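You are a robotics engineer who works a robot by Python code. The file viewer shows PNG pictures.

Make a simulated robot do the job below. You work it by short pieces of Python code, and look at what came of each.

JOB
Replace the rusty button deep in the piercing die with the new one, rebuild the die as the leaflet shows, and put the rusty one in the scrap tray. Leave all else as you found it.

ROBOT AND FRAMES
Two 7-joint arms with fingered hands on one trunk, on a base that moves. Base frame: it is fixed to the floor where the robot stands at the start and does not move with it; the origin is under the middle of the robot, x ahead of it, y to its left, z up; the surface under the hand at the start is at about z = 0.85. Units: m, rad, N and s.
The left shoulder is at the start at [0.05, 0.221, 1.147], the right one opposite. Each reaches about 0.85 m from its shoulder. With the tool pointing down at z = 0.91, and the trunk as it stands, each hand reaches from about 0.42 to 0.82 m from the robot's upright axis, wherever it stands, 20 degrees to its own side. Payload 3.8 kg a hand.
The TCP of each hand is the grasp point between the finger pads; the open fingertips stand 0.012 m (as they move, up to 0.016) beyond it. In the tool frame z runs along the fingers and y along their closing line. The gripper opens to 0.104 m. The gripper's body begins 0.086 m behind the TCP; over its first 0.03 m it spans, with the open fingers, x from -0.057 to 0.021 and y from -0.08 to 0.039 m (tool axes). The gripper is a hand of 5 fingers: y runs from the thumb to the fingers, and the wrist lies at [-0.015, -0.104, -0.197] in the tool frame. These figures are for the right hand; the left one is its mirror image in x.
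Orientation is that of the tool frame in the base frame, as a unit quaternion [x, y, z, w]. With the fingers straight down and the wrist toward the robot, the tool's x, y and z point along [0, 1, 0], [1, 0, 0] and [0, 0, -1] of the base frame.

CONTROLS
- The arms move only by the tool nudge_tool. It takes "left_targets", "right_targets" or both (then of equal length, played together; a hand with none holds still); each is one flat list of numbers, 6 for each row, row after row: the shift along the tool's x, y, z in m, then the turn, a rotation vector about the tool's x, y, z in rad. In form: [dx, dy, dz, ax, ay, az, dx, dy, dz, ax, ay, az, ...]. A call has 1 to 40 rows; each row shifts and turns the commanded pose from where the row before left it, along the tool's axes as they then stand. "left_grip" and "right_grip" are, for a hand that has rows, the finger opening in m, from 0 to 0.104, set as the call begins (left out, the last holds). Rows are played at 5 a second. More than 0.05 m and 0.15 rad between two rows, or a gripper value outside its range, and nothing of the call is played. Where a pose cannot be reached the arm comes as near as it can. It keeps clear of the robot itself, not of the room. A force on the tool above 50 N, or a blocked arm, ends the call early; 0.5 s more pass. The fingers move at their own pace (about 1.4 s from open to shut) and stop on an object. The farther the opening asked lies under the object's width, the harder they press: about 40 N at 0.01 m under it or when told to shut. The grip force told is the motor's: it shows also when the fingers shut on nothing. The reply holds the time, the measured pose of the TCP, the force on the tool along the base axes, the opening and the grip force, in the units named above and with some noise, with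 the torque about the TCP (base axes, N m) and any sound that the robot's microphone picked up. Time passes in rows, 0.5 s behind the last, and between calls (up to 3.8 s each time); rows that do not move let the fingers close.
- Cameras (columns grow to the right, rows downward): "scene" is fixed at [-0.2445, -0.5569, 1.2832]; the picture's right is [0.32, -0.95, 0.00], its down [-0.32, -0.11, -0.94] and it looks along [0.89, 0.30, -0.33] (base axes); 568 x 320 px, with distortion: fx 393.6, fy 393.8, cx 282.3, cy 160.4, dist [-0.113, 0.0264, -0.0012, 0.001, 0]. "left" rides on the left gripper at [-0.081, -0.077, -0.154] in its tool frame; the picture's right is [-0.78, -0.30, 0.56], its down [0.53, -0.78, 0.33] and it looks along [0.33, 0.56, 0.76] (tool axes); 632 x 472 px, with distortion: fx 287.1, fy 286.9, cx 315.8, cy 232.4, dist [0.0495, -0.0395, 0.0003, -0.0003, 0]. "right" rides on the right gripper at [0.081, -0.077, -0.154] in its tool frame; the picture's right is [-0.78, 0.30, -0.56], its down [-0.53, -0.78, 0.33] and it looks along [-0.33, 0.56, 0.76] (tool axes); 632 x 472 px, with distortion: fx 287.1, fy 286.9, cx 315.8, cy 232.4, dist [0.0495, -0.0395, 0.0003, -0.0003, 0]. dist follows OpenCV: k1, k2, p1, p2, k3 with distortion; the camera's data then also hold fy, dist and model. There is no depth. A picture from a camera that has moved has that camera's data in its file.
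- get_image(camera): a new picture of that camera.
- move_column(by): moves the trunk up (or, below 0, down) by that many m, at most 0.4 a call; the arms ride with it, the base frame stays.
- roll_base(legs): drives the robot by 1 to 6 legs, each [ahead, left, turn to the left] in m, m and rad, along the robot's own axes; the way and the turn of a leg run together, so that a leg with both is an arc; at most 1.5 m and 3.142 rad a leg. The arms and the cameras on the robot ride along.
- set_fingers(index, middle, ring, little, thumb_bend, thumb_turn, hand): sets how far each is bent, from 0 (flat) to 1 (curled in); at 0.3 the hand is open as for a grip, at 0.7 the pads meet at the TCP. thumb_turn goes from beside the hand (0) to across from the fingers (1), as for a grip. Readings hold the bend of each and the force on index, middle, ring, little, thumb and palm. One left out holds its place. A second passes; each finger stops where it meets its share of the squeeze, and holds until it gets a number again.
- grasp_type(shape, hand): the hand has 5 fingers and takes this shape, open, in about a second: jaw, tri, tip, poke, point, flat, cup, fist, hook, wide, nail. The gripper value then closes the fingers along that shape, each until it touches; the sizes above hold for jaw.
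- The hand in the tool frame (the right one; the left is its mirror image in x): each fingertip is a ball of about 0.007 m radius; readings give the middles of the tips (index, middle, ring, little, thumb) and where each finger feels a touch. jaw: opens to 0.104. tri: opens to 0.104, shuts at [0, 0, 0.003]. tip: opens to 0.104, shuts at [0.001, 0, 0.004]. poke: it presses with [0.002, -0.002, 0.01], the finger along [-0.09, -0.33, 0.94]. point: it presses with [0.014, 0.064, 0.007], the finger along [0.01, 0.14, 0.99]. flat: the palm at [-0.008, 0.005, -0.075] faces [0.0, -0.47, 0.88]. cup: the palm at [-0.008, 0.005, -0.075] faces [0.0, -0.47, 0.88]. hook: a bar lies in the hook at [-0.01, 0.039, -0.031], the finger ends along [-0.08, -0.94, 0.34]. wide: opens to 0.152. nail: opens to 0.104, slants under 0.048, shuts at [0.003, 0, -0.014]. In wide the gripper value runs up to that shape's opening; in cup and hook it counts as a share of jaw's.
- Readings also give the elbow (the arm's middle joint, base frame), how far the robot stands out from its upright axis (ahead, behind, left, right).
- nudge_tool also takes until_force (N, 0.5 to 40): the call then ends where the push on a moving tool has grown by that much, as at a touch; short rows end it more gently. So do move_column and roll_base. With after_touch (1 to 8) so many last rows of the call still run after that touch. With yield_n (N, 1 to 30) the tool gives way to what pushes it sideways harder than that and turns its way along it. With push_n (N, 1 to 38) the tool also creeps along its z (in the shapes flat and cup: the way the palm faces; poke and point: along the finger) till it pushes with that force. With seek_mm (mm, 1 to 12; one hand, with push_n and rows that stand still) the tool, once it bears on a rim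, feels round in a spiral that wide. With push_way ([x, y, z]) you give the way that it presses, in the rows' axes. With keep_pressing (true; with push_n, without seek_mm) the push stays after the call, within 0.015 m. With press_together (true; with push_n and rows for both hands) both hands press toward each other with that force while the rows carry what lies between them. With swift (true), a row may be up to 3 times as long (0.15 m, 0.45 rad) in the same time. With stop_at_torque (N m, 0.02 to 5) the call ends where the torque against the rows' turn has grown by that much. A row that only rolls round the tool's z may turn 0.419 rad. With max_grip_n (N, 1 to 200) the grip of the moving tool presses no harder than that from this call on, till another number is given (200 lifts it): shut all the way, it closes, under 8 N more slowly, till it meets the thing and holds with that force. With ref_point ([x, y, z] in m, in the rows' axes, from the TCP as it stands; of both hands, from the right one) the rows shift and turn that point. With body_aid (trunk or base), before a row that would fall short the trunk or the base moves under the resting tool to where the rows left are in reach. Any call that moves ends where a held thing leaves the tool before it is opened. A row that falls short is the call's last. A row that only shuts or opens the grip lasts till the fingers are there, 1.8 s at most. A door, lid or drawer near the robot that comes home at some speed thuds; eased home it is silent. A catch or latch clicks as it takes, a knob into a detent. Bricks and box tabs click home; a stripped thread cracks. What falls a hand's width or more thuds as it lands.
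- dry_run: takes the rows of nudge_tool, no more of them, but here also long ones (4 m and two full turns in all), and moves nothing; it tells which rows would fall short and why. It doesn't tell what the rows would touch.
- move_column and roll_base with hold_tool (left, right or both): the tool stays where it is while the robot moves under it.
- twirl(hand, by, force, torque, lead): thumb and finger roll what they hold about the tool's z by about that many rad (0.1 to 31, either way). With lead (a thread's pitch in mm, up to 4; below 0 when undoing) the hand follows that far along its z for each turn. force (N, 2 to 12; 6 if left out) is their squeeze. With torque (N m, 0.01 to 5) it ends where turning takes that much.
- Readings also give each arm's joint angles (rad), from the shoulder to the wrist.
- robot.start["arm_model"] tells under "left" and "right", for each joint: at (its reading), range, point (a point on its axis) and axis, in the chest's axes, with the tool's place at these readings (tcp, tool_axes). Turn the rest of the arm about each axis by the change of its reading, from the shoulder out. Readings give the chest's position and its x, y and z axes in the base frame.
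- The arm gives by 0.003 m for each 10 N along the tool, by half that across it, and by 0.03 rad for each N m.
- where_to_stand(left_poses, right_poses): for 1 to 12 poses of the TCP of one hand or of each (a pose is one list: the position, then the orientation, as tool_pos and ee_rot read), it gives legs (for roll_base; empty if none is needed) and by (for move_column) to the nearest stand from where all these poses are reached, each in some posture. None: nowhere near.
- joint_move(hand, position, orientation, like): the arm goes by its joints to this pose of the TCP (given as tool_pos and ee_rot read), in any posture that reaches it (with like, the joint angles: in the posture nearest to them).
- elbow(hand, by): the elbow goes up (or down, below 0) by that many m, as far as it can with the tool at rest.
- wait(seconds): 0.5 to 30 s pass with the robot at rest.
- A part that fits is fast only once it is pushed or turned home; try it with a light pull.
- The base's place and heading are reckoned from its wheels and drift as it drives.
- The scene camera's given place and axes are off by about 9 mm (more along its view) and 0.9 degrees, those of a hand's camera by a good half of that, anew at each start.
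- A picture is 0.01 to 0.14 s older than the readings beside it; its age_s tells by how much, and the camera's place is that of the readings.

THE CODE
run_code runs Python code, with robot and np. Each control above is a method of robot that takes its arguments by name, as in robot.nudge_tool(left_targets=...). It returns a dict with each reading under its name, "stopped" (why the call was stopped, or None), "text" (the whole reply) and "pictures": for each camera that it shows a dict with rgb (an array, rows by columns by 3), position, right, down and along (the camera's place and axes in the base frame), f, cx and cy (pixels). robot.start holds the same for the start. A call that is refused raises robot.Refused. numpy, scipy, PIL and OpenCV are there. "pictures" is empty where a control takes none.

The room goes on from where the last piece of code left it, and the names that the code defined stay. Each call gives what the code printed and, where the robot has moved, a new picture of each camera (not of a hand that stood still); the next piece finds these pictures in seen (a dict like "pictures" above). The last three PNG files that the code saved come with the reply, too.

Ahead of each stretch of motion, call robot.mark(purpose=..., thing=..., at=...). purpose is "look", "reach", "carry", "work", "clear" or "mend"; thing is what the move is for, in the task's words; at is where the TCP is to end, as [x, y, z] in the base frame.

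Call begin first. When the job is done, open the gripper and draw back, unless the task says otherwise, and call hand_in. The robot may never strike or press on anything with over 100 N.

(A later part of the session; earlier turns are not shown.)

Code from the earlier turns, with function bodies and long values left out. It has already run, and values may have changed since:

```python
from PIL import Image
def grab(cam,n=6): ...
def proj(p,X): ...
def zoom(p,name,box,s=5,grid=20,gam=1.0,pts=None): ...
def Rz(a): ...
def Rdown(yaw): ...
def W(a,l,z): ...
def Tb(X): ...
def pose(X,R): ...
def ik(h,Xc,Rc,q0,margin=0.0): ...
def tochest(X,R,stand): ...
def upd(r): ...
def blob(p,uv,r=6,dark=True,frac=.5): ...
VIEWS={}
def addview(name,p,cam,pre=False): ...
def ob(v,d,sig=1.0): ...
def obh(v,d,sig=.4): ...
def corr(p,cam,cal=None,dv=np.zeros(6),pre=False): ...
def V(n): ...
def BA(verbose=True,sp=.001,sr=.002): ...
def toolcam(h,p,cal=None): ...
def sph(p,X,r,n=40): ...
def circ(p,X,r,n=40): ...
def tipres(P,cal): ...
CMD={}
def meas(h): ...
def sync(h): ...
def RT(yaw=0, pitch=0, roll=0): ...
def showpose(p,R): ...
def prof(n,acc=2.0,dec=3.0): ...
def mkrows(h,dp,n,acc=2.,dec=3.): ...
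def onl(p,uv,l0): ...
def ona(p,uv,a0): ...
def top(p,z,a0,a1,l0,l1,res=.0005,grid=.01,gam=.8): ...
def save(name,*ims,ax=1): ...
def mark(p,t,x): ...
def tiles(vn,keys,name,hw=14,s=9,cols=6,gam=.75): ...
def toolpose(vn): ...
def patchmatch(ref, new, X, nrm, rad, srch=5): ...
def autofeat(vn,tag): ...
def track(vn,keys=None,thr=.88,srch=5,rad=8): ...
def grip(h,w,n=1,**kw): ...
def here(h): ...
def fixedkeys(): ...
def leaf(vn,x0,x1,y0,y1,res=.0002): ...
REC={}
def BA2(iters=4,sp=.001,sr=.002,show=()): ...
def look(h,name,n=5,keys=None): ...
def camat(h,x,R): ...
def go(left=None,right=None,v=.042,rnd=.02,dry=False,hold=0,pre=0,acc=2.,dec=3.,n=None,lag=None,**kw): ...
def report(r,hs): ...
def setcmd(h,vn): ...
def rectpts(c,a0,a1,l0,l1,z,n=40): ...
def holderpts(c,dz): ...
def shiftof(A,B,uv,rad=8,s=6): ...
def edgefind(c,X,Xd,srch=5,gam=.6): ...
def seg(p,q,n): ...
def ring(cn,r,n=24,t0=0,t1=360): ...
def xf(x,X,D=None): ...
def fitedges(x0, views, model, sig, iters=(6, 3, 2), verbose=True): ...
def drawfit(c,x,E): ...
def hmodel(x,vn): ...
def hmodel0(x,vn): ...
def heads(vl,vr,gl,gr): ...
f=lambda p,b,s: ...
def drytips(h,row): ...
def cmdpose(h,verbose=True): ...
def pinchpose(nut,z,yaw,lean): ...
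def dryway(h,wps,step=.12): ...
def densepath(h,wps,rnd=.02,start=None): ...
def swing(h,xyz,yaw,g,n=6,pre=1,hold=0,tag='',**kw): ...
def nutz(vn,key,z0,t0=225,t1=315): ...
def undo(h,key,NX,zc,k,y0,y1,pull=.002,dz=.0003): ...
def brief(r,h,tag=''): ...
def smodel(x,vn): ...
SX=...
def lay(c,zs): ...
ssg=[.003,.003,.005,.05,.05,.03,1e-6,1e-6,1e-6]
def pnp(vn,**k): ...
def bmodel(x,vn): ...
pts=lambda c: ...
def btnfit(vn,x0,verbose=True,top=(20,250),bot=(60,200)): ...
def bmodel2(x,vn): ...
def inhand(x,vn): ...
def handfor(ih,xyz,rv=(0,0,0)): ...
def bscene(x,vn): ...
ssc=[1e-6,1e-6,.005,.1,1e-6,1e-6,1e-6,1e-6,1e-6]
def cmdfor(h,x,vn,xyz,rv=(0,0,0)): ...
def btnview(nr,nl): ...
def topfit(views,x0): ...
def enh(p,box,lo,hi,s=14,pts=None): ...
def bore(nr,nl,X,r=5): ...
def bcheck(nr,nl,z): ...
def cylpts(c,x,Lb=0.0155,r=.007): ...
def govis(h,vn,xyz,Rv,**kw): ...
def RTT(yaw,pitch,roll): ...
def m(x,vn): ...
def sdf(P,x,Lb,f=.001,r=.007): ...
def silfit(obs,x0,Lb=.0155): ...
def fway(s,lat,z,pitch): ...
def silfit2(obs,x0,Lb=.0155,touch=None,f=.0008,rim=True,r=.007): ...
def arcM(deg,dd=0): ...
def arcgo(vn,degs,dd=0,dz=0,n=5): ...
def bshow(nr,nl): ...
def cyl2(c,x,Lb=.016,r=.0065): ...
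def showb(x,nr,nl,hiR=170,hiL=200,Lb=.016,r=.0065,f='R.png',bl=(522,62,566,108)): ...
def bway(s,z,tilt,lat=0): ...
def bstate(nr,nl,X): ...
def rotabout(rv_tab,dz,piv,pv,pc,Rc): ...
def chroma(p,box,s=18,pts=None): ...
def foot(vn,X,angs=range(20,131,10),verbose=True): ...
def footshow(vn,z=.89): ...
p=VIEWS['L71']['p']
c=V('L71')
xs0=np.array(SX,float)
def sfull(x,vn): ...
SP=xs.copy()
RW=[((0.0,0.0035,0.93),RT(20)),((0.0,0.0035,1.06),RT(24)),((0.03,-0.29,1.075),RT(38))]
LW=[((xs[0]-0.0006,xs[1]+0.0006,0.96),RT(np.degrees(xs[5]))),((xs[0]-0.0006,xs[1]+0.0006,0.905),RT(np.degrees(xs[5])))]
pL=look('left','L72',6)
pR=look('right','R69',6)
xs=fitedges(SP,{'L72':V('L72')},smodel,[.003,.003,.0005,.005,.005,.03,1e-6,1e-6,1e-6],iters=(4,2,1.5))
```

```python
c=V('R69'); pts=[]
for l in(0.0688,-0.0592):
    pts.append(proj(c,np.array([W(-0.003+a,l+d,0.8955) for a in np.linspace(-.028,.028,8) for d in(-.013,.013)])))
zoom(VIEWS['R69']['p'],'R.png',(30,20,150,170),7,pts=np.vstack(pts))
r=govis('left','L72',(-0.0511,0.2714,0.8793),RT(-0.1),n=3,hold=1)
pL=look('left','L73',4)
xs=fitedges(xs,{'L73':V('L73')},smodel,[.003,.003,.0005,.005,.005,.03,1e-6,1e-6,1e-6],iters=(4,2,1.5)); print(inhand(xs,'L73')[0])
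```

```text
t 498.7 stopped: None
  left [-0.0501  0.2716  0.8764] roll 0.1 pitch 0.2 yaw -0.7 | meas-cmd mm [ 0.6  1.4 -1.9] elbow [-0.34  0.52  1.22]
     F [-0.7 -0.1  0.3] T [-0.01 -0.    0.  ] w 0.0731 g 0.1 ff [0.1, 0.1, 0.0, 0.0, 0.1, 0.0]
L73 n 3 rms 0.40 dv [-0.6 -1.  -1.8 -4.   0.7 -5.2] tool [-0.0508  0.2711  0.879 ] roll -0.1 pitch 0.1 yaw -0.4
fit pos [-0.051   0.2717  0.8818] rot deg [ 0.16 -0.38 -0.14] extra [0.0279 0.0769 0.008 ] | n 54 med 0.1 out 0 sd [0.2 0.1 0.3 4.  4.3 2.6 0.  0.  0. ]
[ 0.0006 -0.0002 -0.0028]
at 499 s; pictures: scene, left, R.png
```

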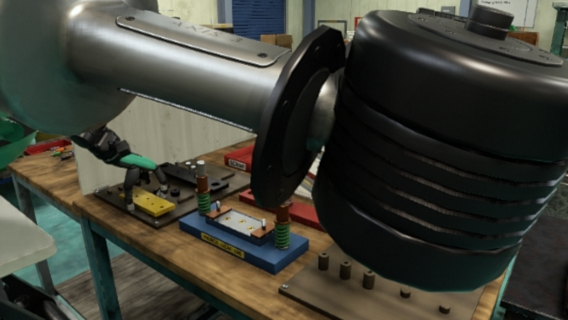

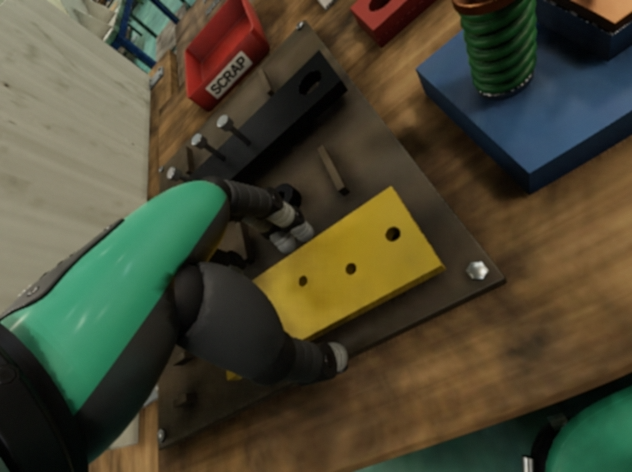

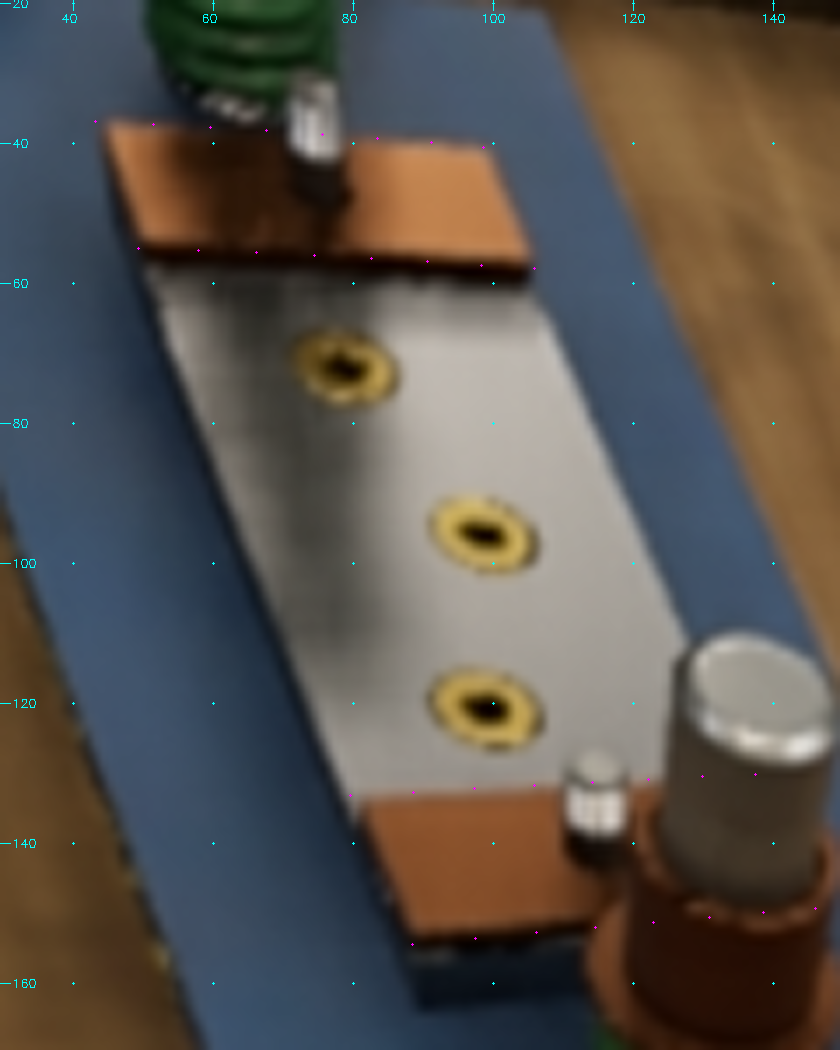

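```python
r=grip('left',0.03,1,max_grip_n=30)
q=np.array(here('left'))
mark('carry','stripper',(-0.0035,0.0047,0.905))
LW=[((q[0],q[1],0.93),RT(-0.3)),((q[0]+0.015,q[1]-0.03,1.045),RT(0)),((-0.0037,0.0047,1.045),RT(0)),((-0.0037,0.0047,0.934),RT(0))]
r=go(left=LW,rnd=.03,acc=3,dec=4,hold=1)
def scheck(nl,nr,ns,z):
    pL=look('left',nl,6); pR=look('right',nr,4); pS=grab('scene',8); VIEWS[ns]=dict(p=pS,cam='scene',pre=False,obs={})
    x0=np.array(SX,float); x0[2]=z
    xL=fitedges(x0,{nl:V(nl)},smodel,ssg,iters=(4,2,1.5))
    x=fitedges(xL,{nl:V(nl),nr:V(nr)},smodel,ssg,iters=(3,2,1.5))
    xs=fitedges(np.r_[x[:8],0.0105],{ns:V(ns)},bscene,ssc,iters=(3,2,2))
    zoom(pL,'L.png',(230,160,480,350),4,pts=drawfit(V(nl),x,smodel(x,'L')))
    zoom(pS,'S.png',(170,150,320,280),7,pts=drawfit(V(ns),xs,bscene(xs,'S')))
    zoom(pR,'R.png',(20,0,180,170),6,pts=drawfit(V(nr),x,smodel(x,'R')))
    return x,xs
x,xsc=scheck('L74','R70','S17',0.9355)
```

```text
t 500.0 stopped: None
   left_mean force : [ 0.16 -0.    0.37]
   left_touch : [[-0.008, 0.0267, 0.0039], [0.0093, 0.0266, 0.0035], None, None, [-0.0006, -0.0294, 0.003]]
  left [-0.0505  0.2711  0.8776] roll 0.0 pitch 0.2 yaw -0.8 | meas-cmd mm [ 0.2  0.9 -0.7] elbow [-0.34  0.51  1.22]
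     F [ 0.6 -0.2  0.1] T [ 0.02 -0.03 -0.05] w 0.0448 g 30.0 ff [15.0, 14.8, 0.0, 0.0, 29.4, 0.0]
     tips [[-0.0082, 0.0309, 0.0037], [0.0088, 0.031, 0.0044], [0.0236, -0.0074, -0.0598], [0.0349, -0.0079, -0.0664], [-0.0007, -0.0343, 0.0027]]
t 504.3 stopped: None
   left_touch : [[-0.008, 0.0276, 0.0043], [0.009, 0.0257, 0.0044], None, None, [-0.0004, -0.0293, 0.0026]]
  left [-0.0037  0.0051  0.9344] roll -0.0 pitch -0.2 yaw -0.3 | meas-cmd mm [-0.   0.4  0.4] elbow [-0.2   0.34  1.17]
     F [ 0.3 -0.3 -5.7] T [-0.    0.01  0.01] w 0.0419 g 30.6 ff [15.0, 14.3, 0.0, 0.0, 29.2, 0.0]
L74 n 19 rms 0.32 dv [ 0.  -0.4 -0.2 -0.3  0.3  1. ] tool [-0.0036  0.0051  0.9341] roll 0.0 pitch -0.1 yaw -0.2
R70 n 41 rms 0.37 dv [ 0.2 -2.4 -0.5 -0.1 -0.1  0.1] tool [ 0.0321 -0.2884  1.0751] roll 0.2 pitch -0.2 yaw 37.8
fit pos [-0.0053  0.0062  0.9364] rot deg [-1.25  0.79  0.15] extra [0.0279 0.0769 0.008 ] | n 54 med 0.18 out 0 sd [0.2 0.2 0.5 8.3 8.5 4.6 0.  0.  0. ]
fit pos [-0.0048  0.0063  0.9355] rot deg [-1.5   0.29 -0.03] extra [0.0279 0.0769 0.008 ] | n 73 med 0.22 out 0 sd [0.2 0.1 0.4 5.2 5.9 3.  0.  0.  0. ]
fit pos [-0.0048  0.0063  0.9353] rot deg [-1.79  0.29 -0.03] extra [0.0279 0.0769 0.0105] | n 31 med 0.3 out 0 sd [0.  0.  0.3 6.1 0.  0.  0.  0.  0. ]
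at 504 s; pictures: scene, left, L.png, S.png, R.png
```

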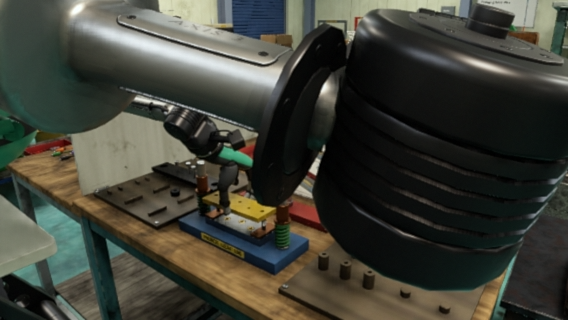

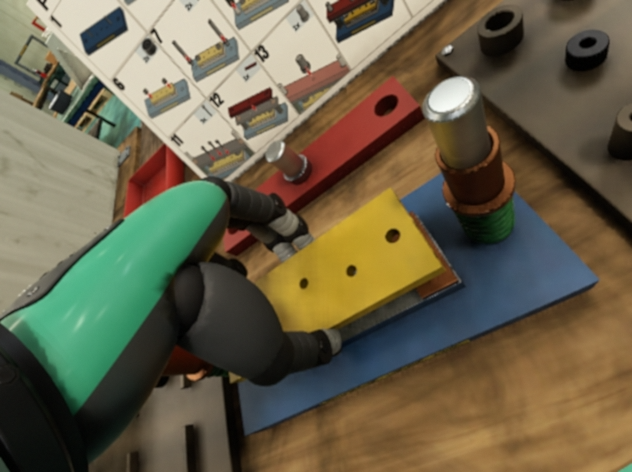

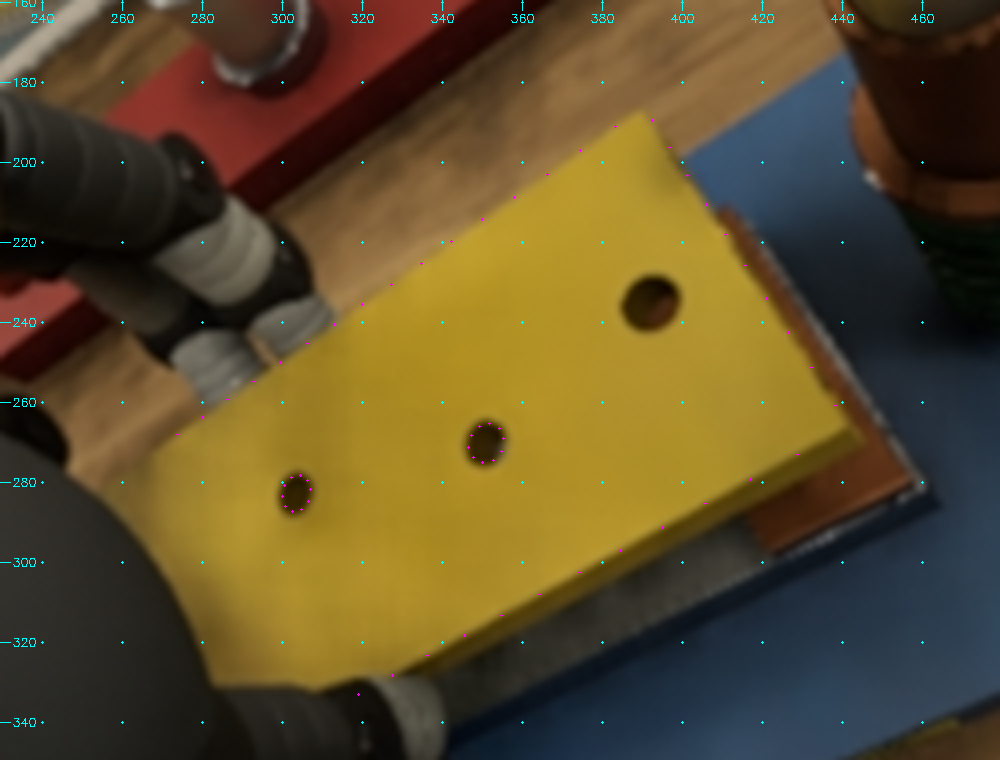

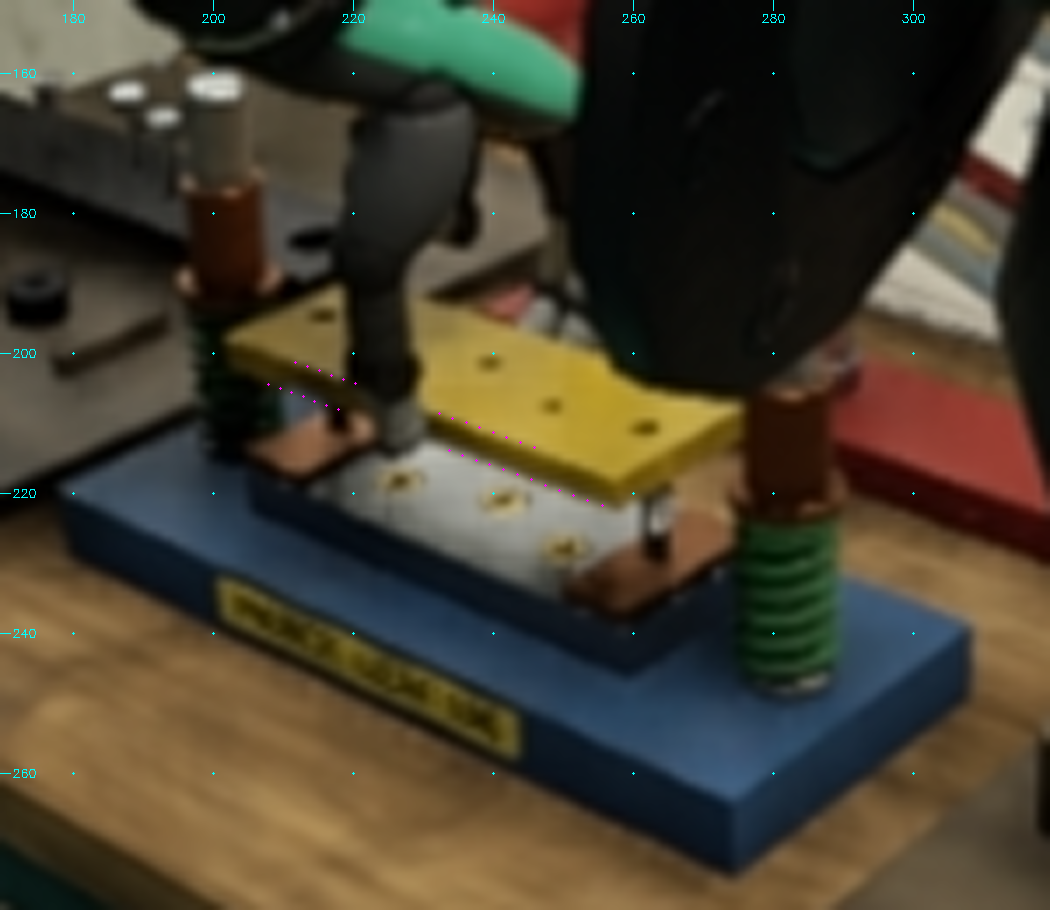

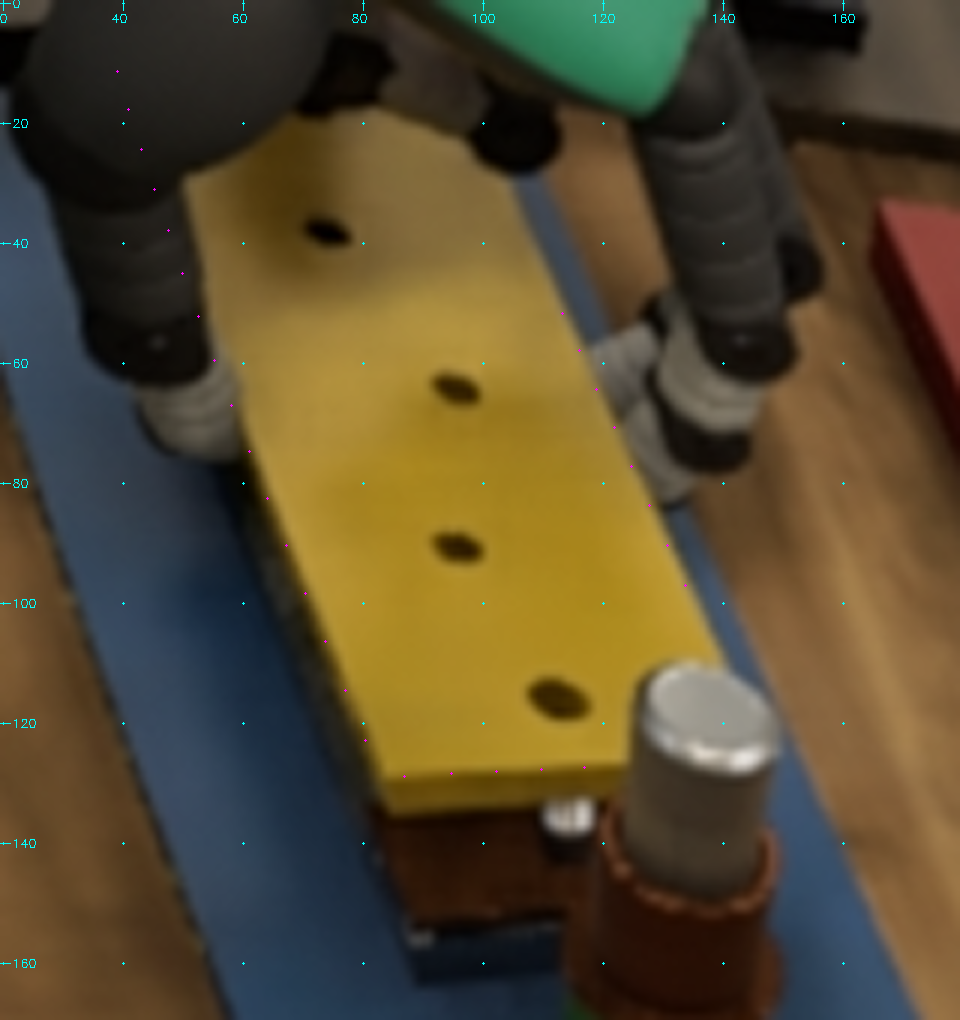

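```python
x[3]=np.radians(-1.6)
q,R=cmdfor('left',x,'L74',(-0.003,0.0046,0.9305))
r=go(left=[(q,R)],n=4,hold=1)
x,xsc=scheck('L75','R71','S18',0.9305)
```

```text
t 505.6 stopped: None
   left_touch : [[-0.0081, 0.0273, 0.0045], [0.01, 0.0267, 0.0042], None, None, [-0.0003, -0.0298, 0.003]]
  left [-0.0021  0.0037  0.9279] roll 1.6 pitch 0.3 yaw -0.3 | meas-cmd mm [-0.3  0.7 -1. ] elbow [-0.19  0.33  1.17]
     F [ 0.1  1.1 -6.2] T [ 0.01 -0.02 -0.01] w 0.0418 g 29.9 ff [14.7, 14.2, 0.0, 0.0, 28.9, 0.0]
L75 n 15 rms 0.11 dv [-0.5 -0.1 -1.4 -0.2 -0.9  2.1] tool [-0.0018  0.0035  0.9286] roll 1.5 pitch 0.2 yaw -0.2
R71 n 41 rms 0.38 dv [ 0.3 -2.4 -0.6 -0.1 -0.2  0.1] tool [ 0.032  -0.2884  1.0752] roll 0.2 pitch -0.2 yaw 37.8
fit pos [-0.0034  0.0045  0.9308] rot deg [-0.17  0.69 -0.1 ] extra [0.0279 0.0769 0.008 ] | n 57 med 0.18 out 0 sd [0.3 0.1 0.6 7.4 8.6 4.  0.  0.  0. ]
fit pos [-0.0031  0.0046  0.9302] rot deg [-0.15  0.33 -0.11] extra [0.0279 0.0769 0.008 ] | n 75 med 0.19 out 0 sd [0.2 0.1 0.4 4.7 5.3 2.7 0.  0.  0. ]
fit pos [-0.0031  0.0046  0.9298] rot deg [-0.85  0.33 -0.11] extra [0.0279 0.0769 0.0105] | n 30 med 0.31 out 1 sd [0.  0.  0.3 6.8 0.  0.  0.  0.  0. ]
at 506 s; pictures: scene, left, L.png, S.png, R.png
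```

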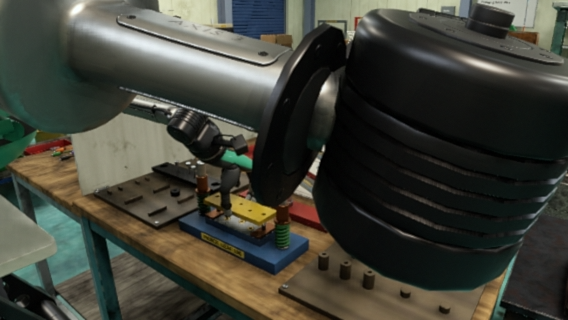

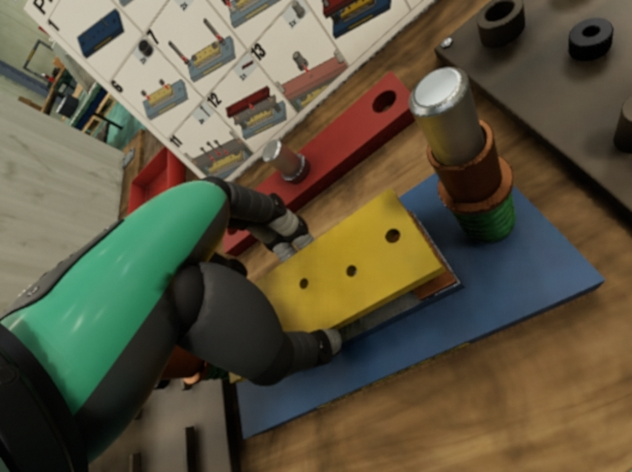

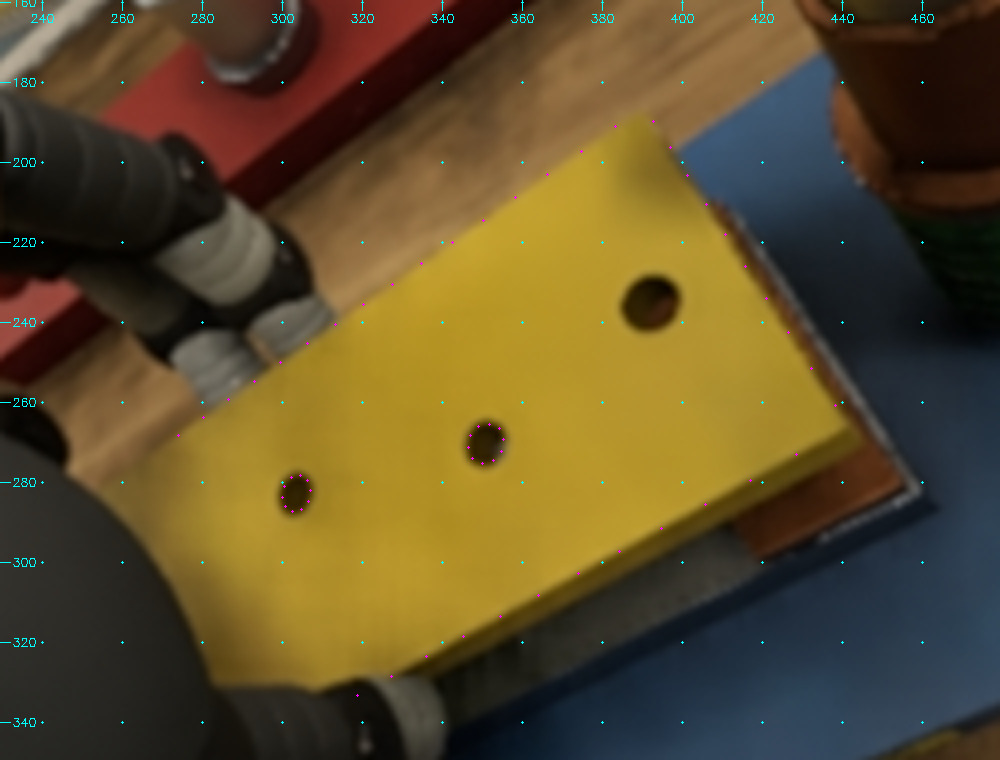

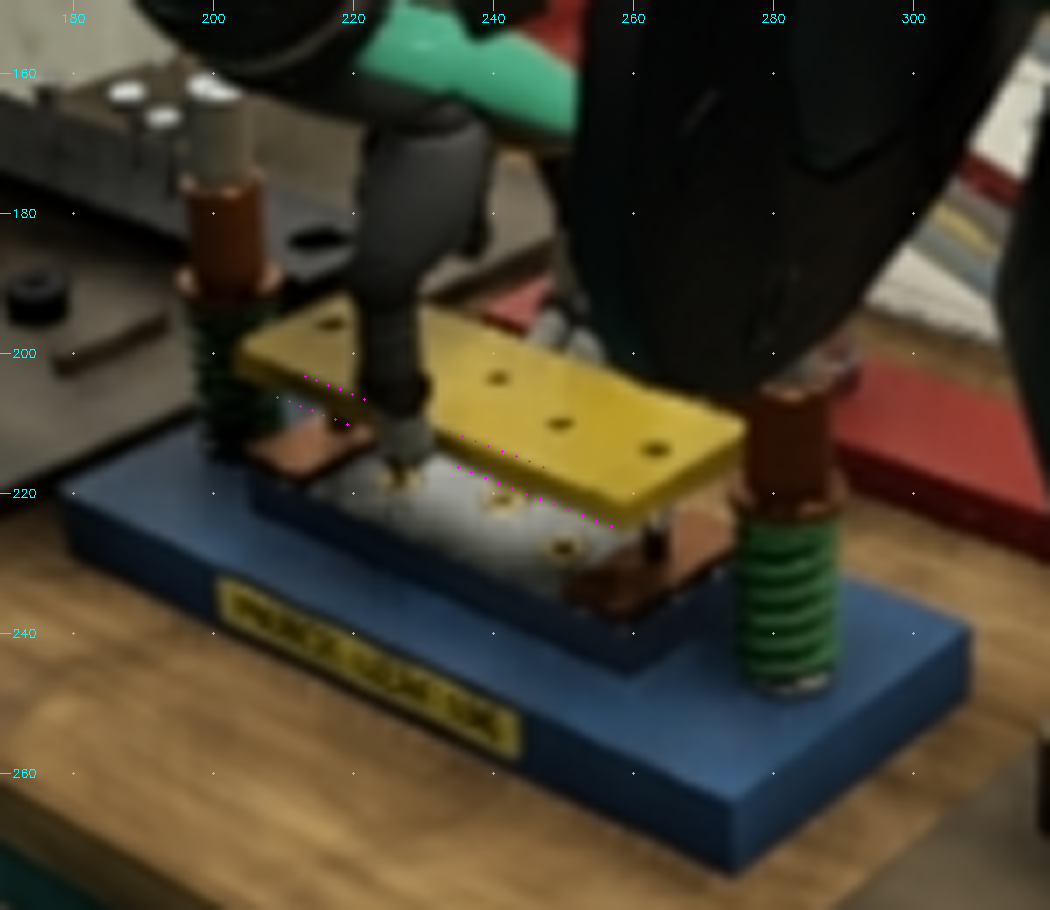

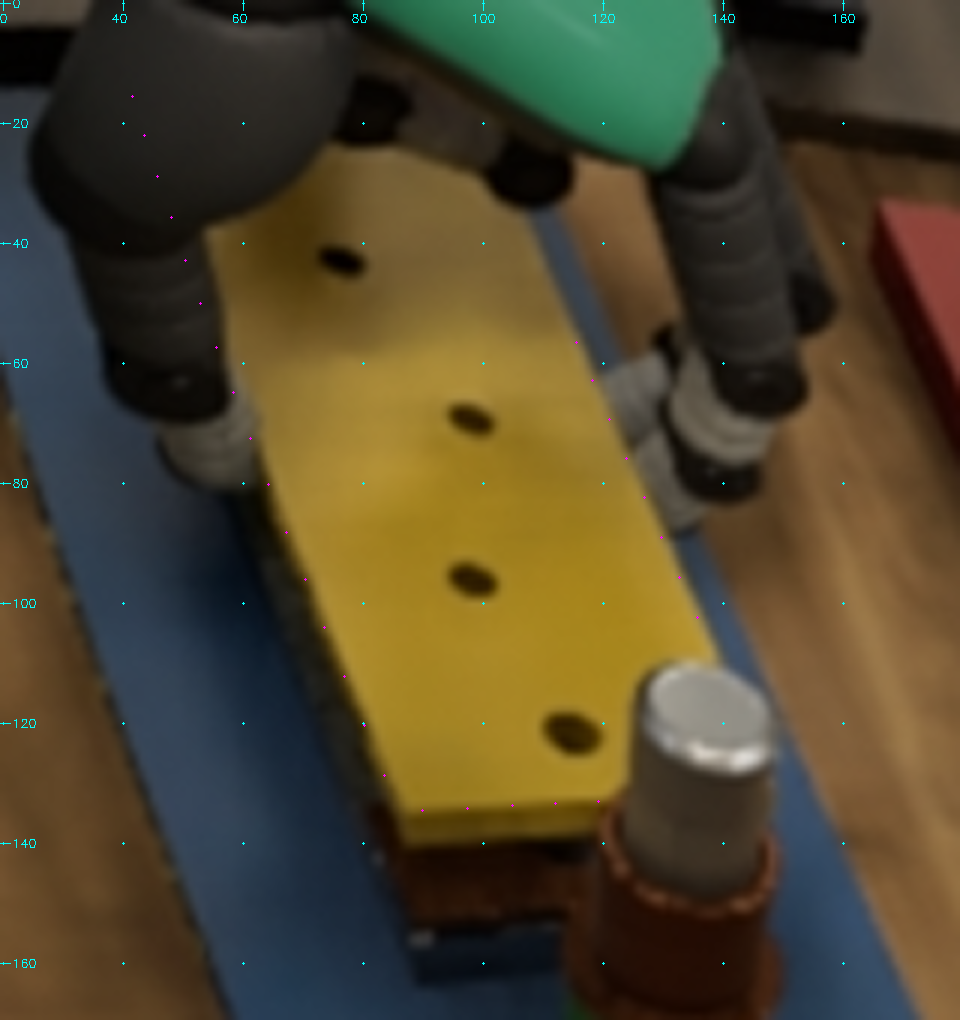

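```python
q=np.array(here('left'))
r=go(left=[(tuple(q+[0,0,-0.0265]),None)],v=.0035,hold=1,until_force=5)
x,xsc=scheck('L76','R72','S19',Tb(meas('left')[0])[2]+0.002)
```

```text
t 508.6 stopped: stopped in row 12 (left hand): the force on the tool changed by as much as was asked; the commanded pose now lies on the row's line, as far along as the tool got
   left_touch : [[-0.0081, 0.026, 0.0044], [0.0092, 0.026, 0.0044], None, None, [0.0004, -0.0299, 0.0025]]
  left [-0.0012  0.0035  0.9045] roll 2.0 pitch 0.4 yaw -0.2 | meas-cmd mm [0.7 0.5 2.1] elbow [-0.2   0.32  1.16]
     F [-0.3  0.1 -3.5] T [-0.02  0.11 -0.05] w 0.0412 g 29.3 ff [14.8, 14.6, 0.1, 0.1, 29.9, 0.1]
L76 n 14 rms 0.12 dv [ 0.1 -0.6 -1.  -1.1 -0.6 -1.7] tool [-0.0016  0.0031  0.9046] roll 1.9 pitch 0.4 yaw -0.2
R72 n 41 rms 0.37 dv [-0.3 -2.1 -0.5  0.2  0.9  0.1] tool [ 0.0315 -0.2884  1.075 ] roll 0.1 pitch -0.1 yaw 37.8
fit pos [-0.0032  0.0049  0.9065] rot deg [-0.25  0.37 -0.06] extra [0.0279 0.0769 0.008 ] | n 51 med 0.11 out 0 sd [0.2 0.2 0.4 7.5 8.  3.9 0.  0.  0. ]
fit pos [-0.0029  0.005   0.9059] rot deg [-0.31 -0.05 -0.15] extra [0.0279 0.0769 0.008 ] | n 76 med 0.25 out 0 sd [0.3 0.1 0.5 6.9 6.8 3.7 0.  0.  0. ]
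fit pos [-0.0029  0.005   0.906 ] rot deg [-0.33 -0.05 -0.15] extra [0.0279 0.0769 0.0105] | n 33 med 0.19 out 0 sd [0.  0.  0.2 5.5 0.  0.  0.  0.  0. ]
at 509 s; pictures: scene, left, L.png, S.png, R.png
```

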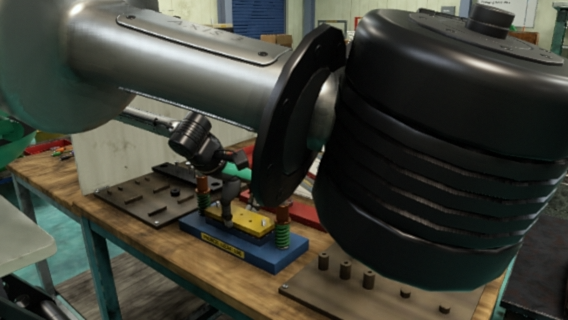

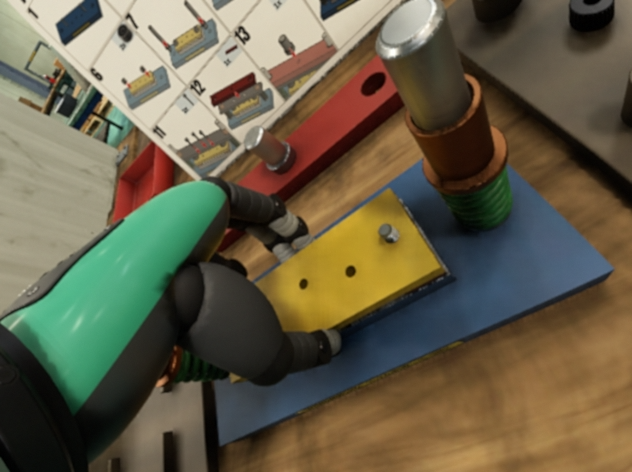

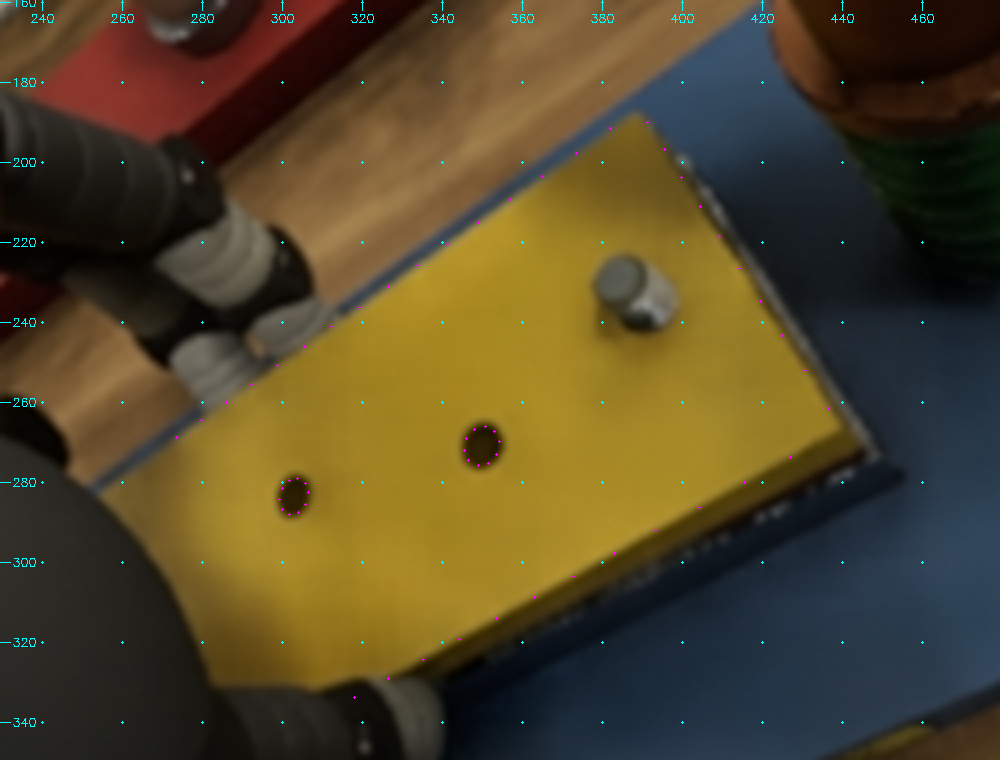

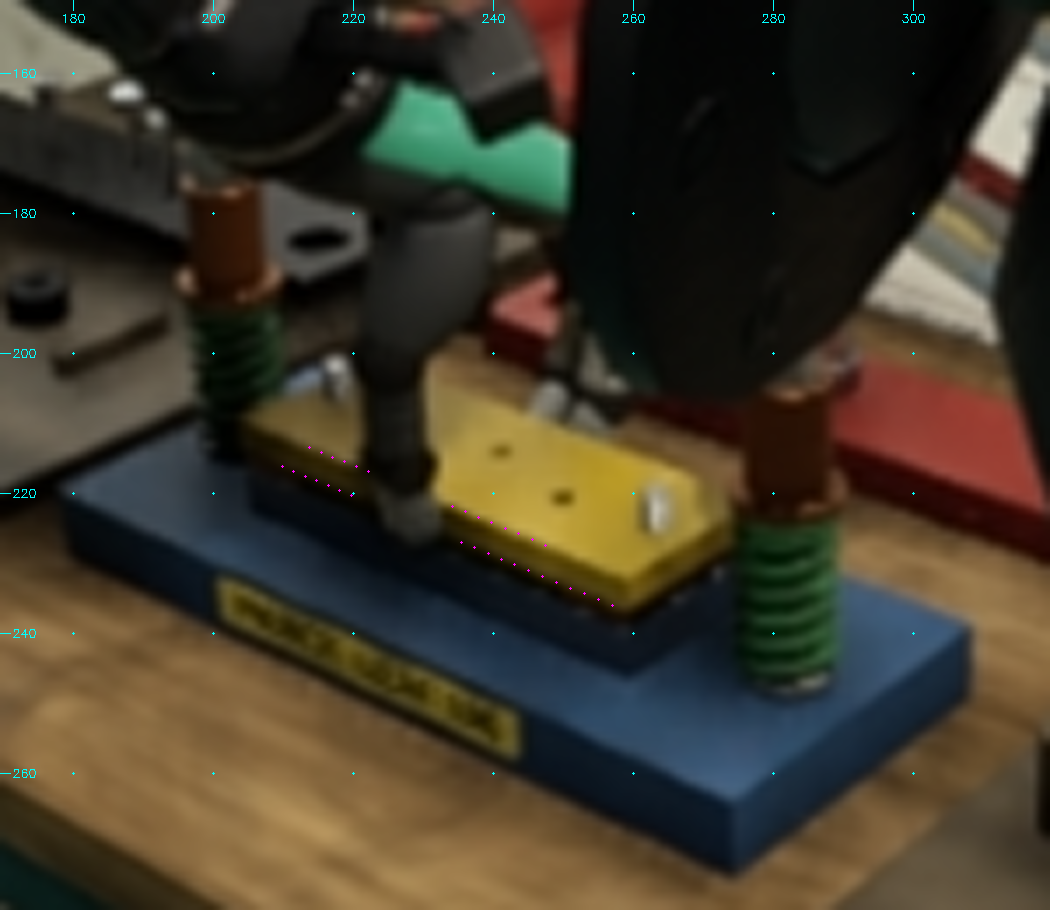

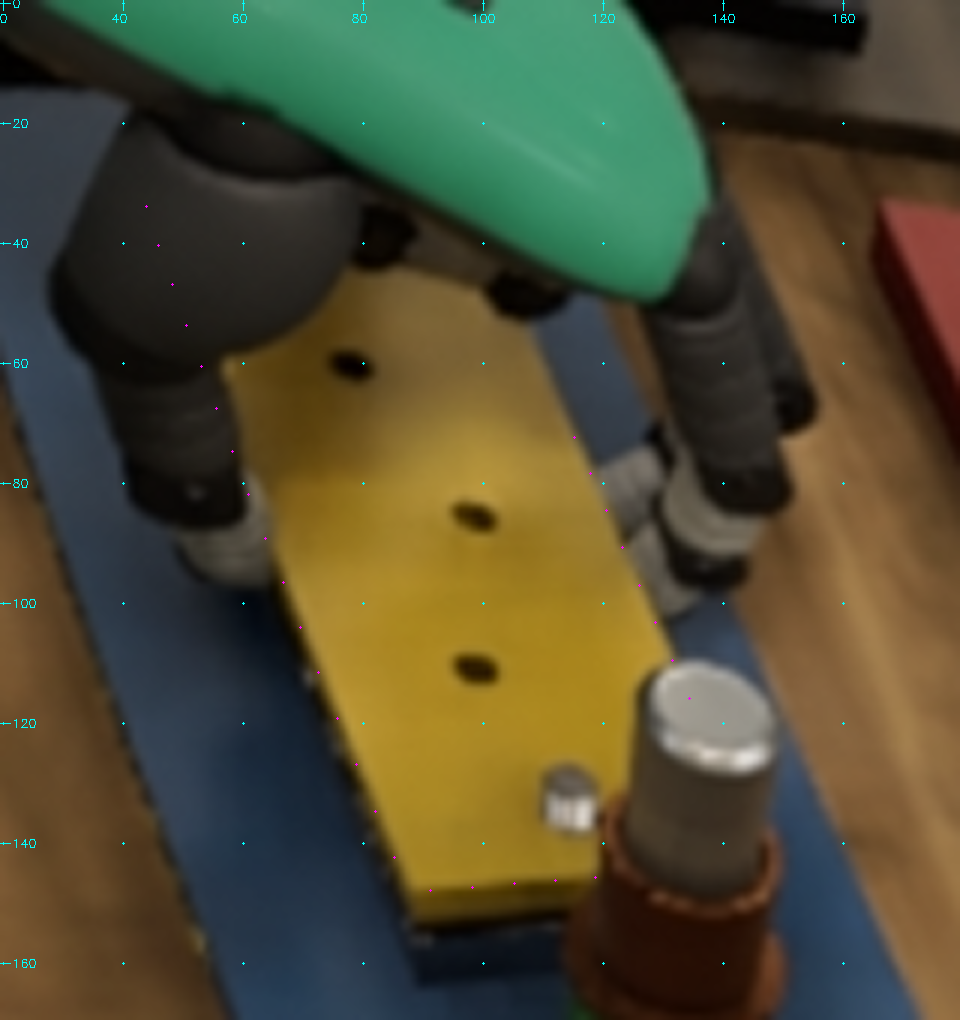

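```python
CMD['left']=cmdpose('left')
for k in('nutL_free','nutL_drop','nutR_free','nutR_drop'):
    print(k,{a:(showpose(*b) if isinstance(b,tuple) and len(b)==2 and np.shape(b[1])==(3,3) else b) for a,b in REC[k].items()})
def nutfit(views,x0,r=.01175):
    m=lambda x,v:[ring((0,0,0),r,24)]
    return fitedges(np.r_[x0,0,0,0],views,m,[.004,.004,.0003,1e-6,1e-6,1e-6],iters=(3,2,1.5))
for vn,X in(('R41',(0.073,-0.225,0.8755)),('R42',(0.073,-0.225,0.8755)),('L71',(0.035,0.271,0.8755))):
    c=V(vn); u=proj(c,W(*X)[None])[0].astype(int)
    Image.fromarray(enh(VIEWS[vn]['p'],(u[0]-25,u[1]-25,u[0]+25,u[1]+25),0,70,14,np.vstack([circ(c,W(*X),.01175),circ(c,W(X[0],X[1],.862),.01175),circ(c,W(*X),.004,12)]))).save(vn[0]+vn[-1]+'.png')
```

```text
left cmd [-0.0019  0.0036  0.9033] roll 1.8 pitch 0.5 yaw -0.3 | meas [-0.0012  0.0035  0.9045] roll 2.0 pitch 0.4 yaw -0.2 [0.9997 1.0001 0.9999]
nutL_free {'vis': '[-0.0028  0.0691  0.9294] roll 0.2 pitch -0.2 yaw 36.8', 'cmd': '[-0.0036  0.0687  0.9285] roll 0.0 pitch -0.0 yaw 37.0', 'tips': [[0.0091, 0.0147, 0.0034], [-0.0091, 0.0142, 0.0043], [-0.0252, -0.0052, -0.0643], [-0.0367, -0.0068, -0.0702], [-0.0001, -0.0169, 0.0032]]}
nutL_drop {'vis': '[ 0.0731 -0.2244  0.8759] roll -0.1 pitch -0.1 yaw 25.2', 'meas': '[ 0.0735 -0.2255  0.8761] roll -0.2 pitch -0.2 yaw 25.2'}
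nutR_free {'vis': '[-0.0029 -0.0589  0.93  ] roll -0.1 pitch 0.2 yaw 37.9', 'cmd': '[-0.0039 -0.0585  0.929 ] roll -0.0 pitch 0.1 yaw 38.0', 'tips': [[-0.0098, 0.0128, 0.0046], [0.0095, 0.014, 0.0034], [0.0247, -0.0048, -0.0649], [0.0373, -0.0045, -0.0701], [0.0007, -0.0165, 0.0027]]}
nutR_drop {'vis': '[0.035  0.2711 0.8775] roll 0.1 pitch -0.0 yaw 0.4', 'meas': '[0.0353 0.2724 0.8753] roll 0.0 pitch 0.2 yaw 0.1'}
at 509 s; pictures: scene, R1.png, R2.png, L1.png
```

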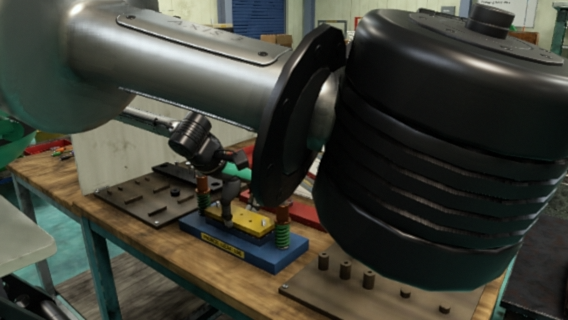

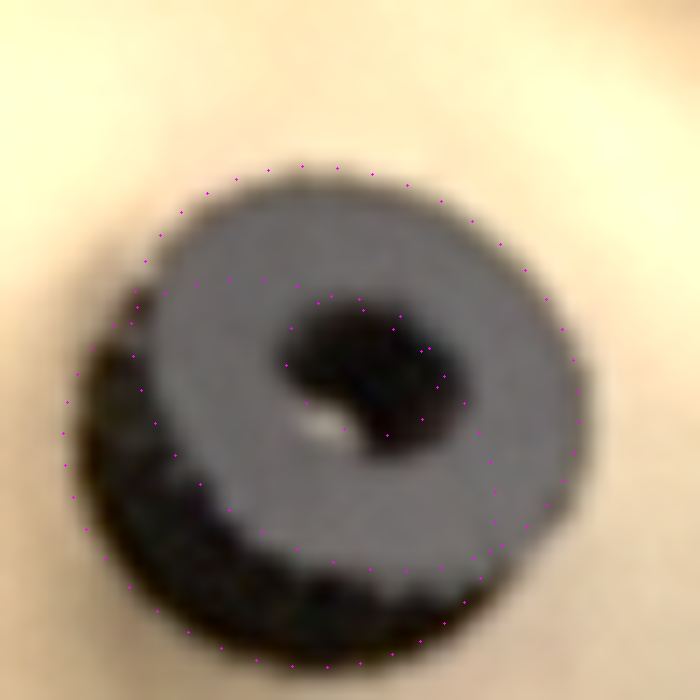

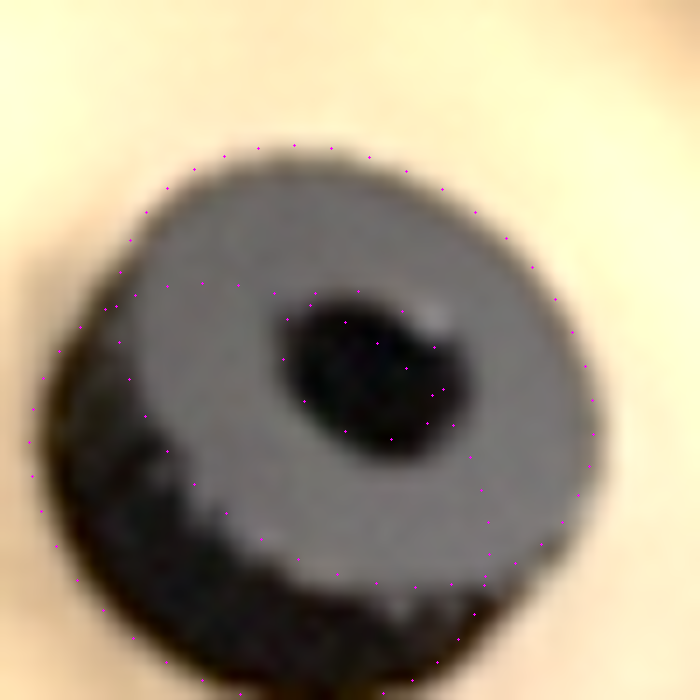

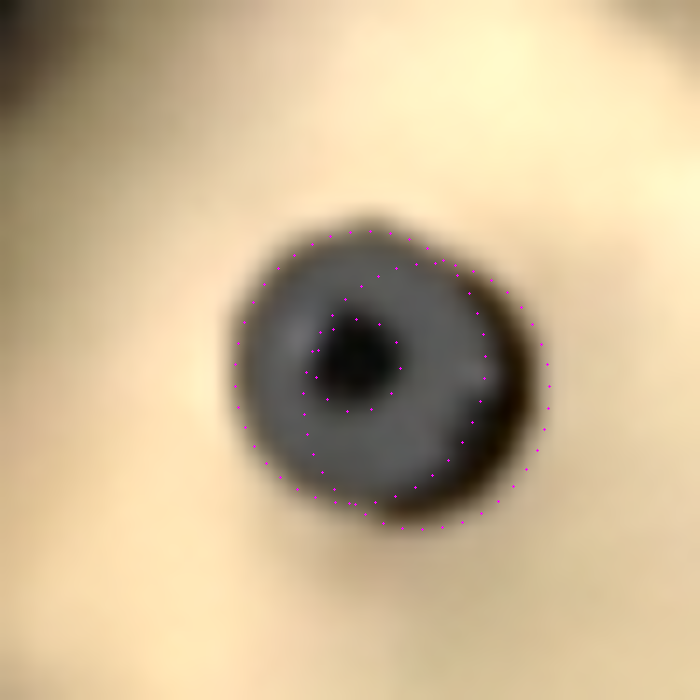

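```python
mark('clear','stripper',(0.01,0.285,1.06))
r=go(left=[((-0.002,0.0036,0.935),RT(0))],n=3,pre=3,left_grip=0.07)
mark('reach','nut',(0.0722,-0.2266,0.875))
LW=[((-0.002,0.0036,1.05),RT(0)),((0.01,0.285,1.06),RT(-30))]
RW=[((0.0722,-0.2266,0.98),RT(37)),((0.0722,-0.2266,0.893),RT(37))]
r=go(left=LW,right=RW,rnd=.03,hold=1,left_grip=0.034)
pR=look('right','R73',5); pL=look('left','L77',5)
xn=nutfit({'R73':V('R73')},(0.0732,-0.2256,0.8755))
c=V('R73'); X=xn[:3]; u=proj(c,W(*X)[None])[0].astype(int)
Image.fromarray(enh(pR,(u[0]-45,u[1]-45,u[0]+45,u[1]+45),0,110,10,np.vstack([circ(c,W(*X),.01175),circ(c,W(X[0],X[1],.862),.01175),circ(c,W(*X),.004,12)]))).save('R.png')
```

```text
t 511.9 stopped: None
  left [-0.0017  0.0022  0.9334] roll 0.1 pitch -0.2 yaw -0.2 | meas-cmd mm [ 0.3 -1.4 -1.6] elbow [-0.2   0.33  1.17]
     F [ 0.6  0.9 -0.7] T [-0.   -0.02 -0.03] w 0.071 g 0.1 ff [0.0, 0.1, 0.0, 0.0, 0.0, 0.1]
t 514.7 stopped: None
  left [0.0095 0.285  1.0589] roll 0.1 pitch 0.1 yaw -29.9 | meas-cmd mm [-0.5  0.  -1.1] elbow [-0.35  0.53  1.28]
     F [ 0.3 -0.3  1. ] T [ 0.01 -0.02  0.03] w 0.0356 g 0.0 ff [0.0, 0.0, 0.0, 0.0, 0.0, 0.0]
  right [ 0.0723 -0.2259  0.8926] roll -0.1 pitch -0.3 yaw 36.9 | meas-cmd mm [ 0.1  0.7 -0.4] elbow [-0.31 -0.4   1.15]
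     F [-0.1  0.2 -0.6] T [0.01 0.03 0.02] w 0.0327 g 0.0 ff [0.0, 0.1, 0.0, 0.1, 0.1, 0.1]
R73 n 19 rms 0.33 dv [-0.5 -0.9 -0.   1.3  0.9 -0.2] tool [ 0.073  -0.2251  0.8931] roll -0.1 pitch -0.3 yaw 36.9
L77 n 22 rms 0.21 dv [ 0.  -0.3  0.5  0.9  2.1  0.2] tool [0.0103 0.2847 1.0598] roll 0.0 pitch 0.1 yaw -29.8
fit pos [ 0.0732 -0.2254  0.8755] rot deg [-0. -0.  0.] extra [] | n 17 med 0.15 out 0 sd [0.2 0.2 0.3 0.  0.  0. ]
at 515 s; pictures: scene, right, left, R.png
```

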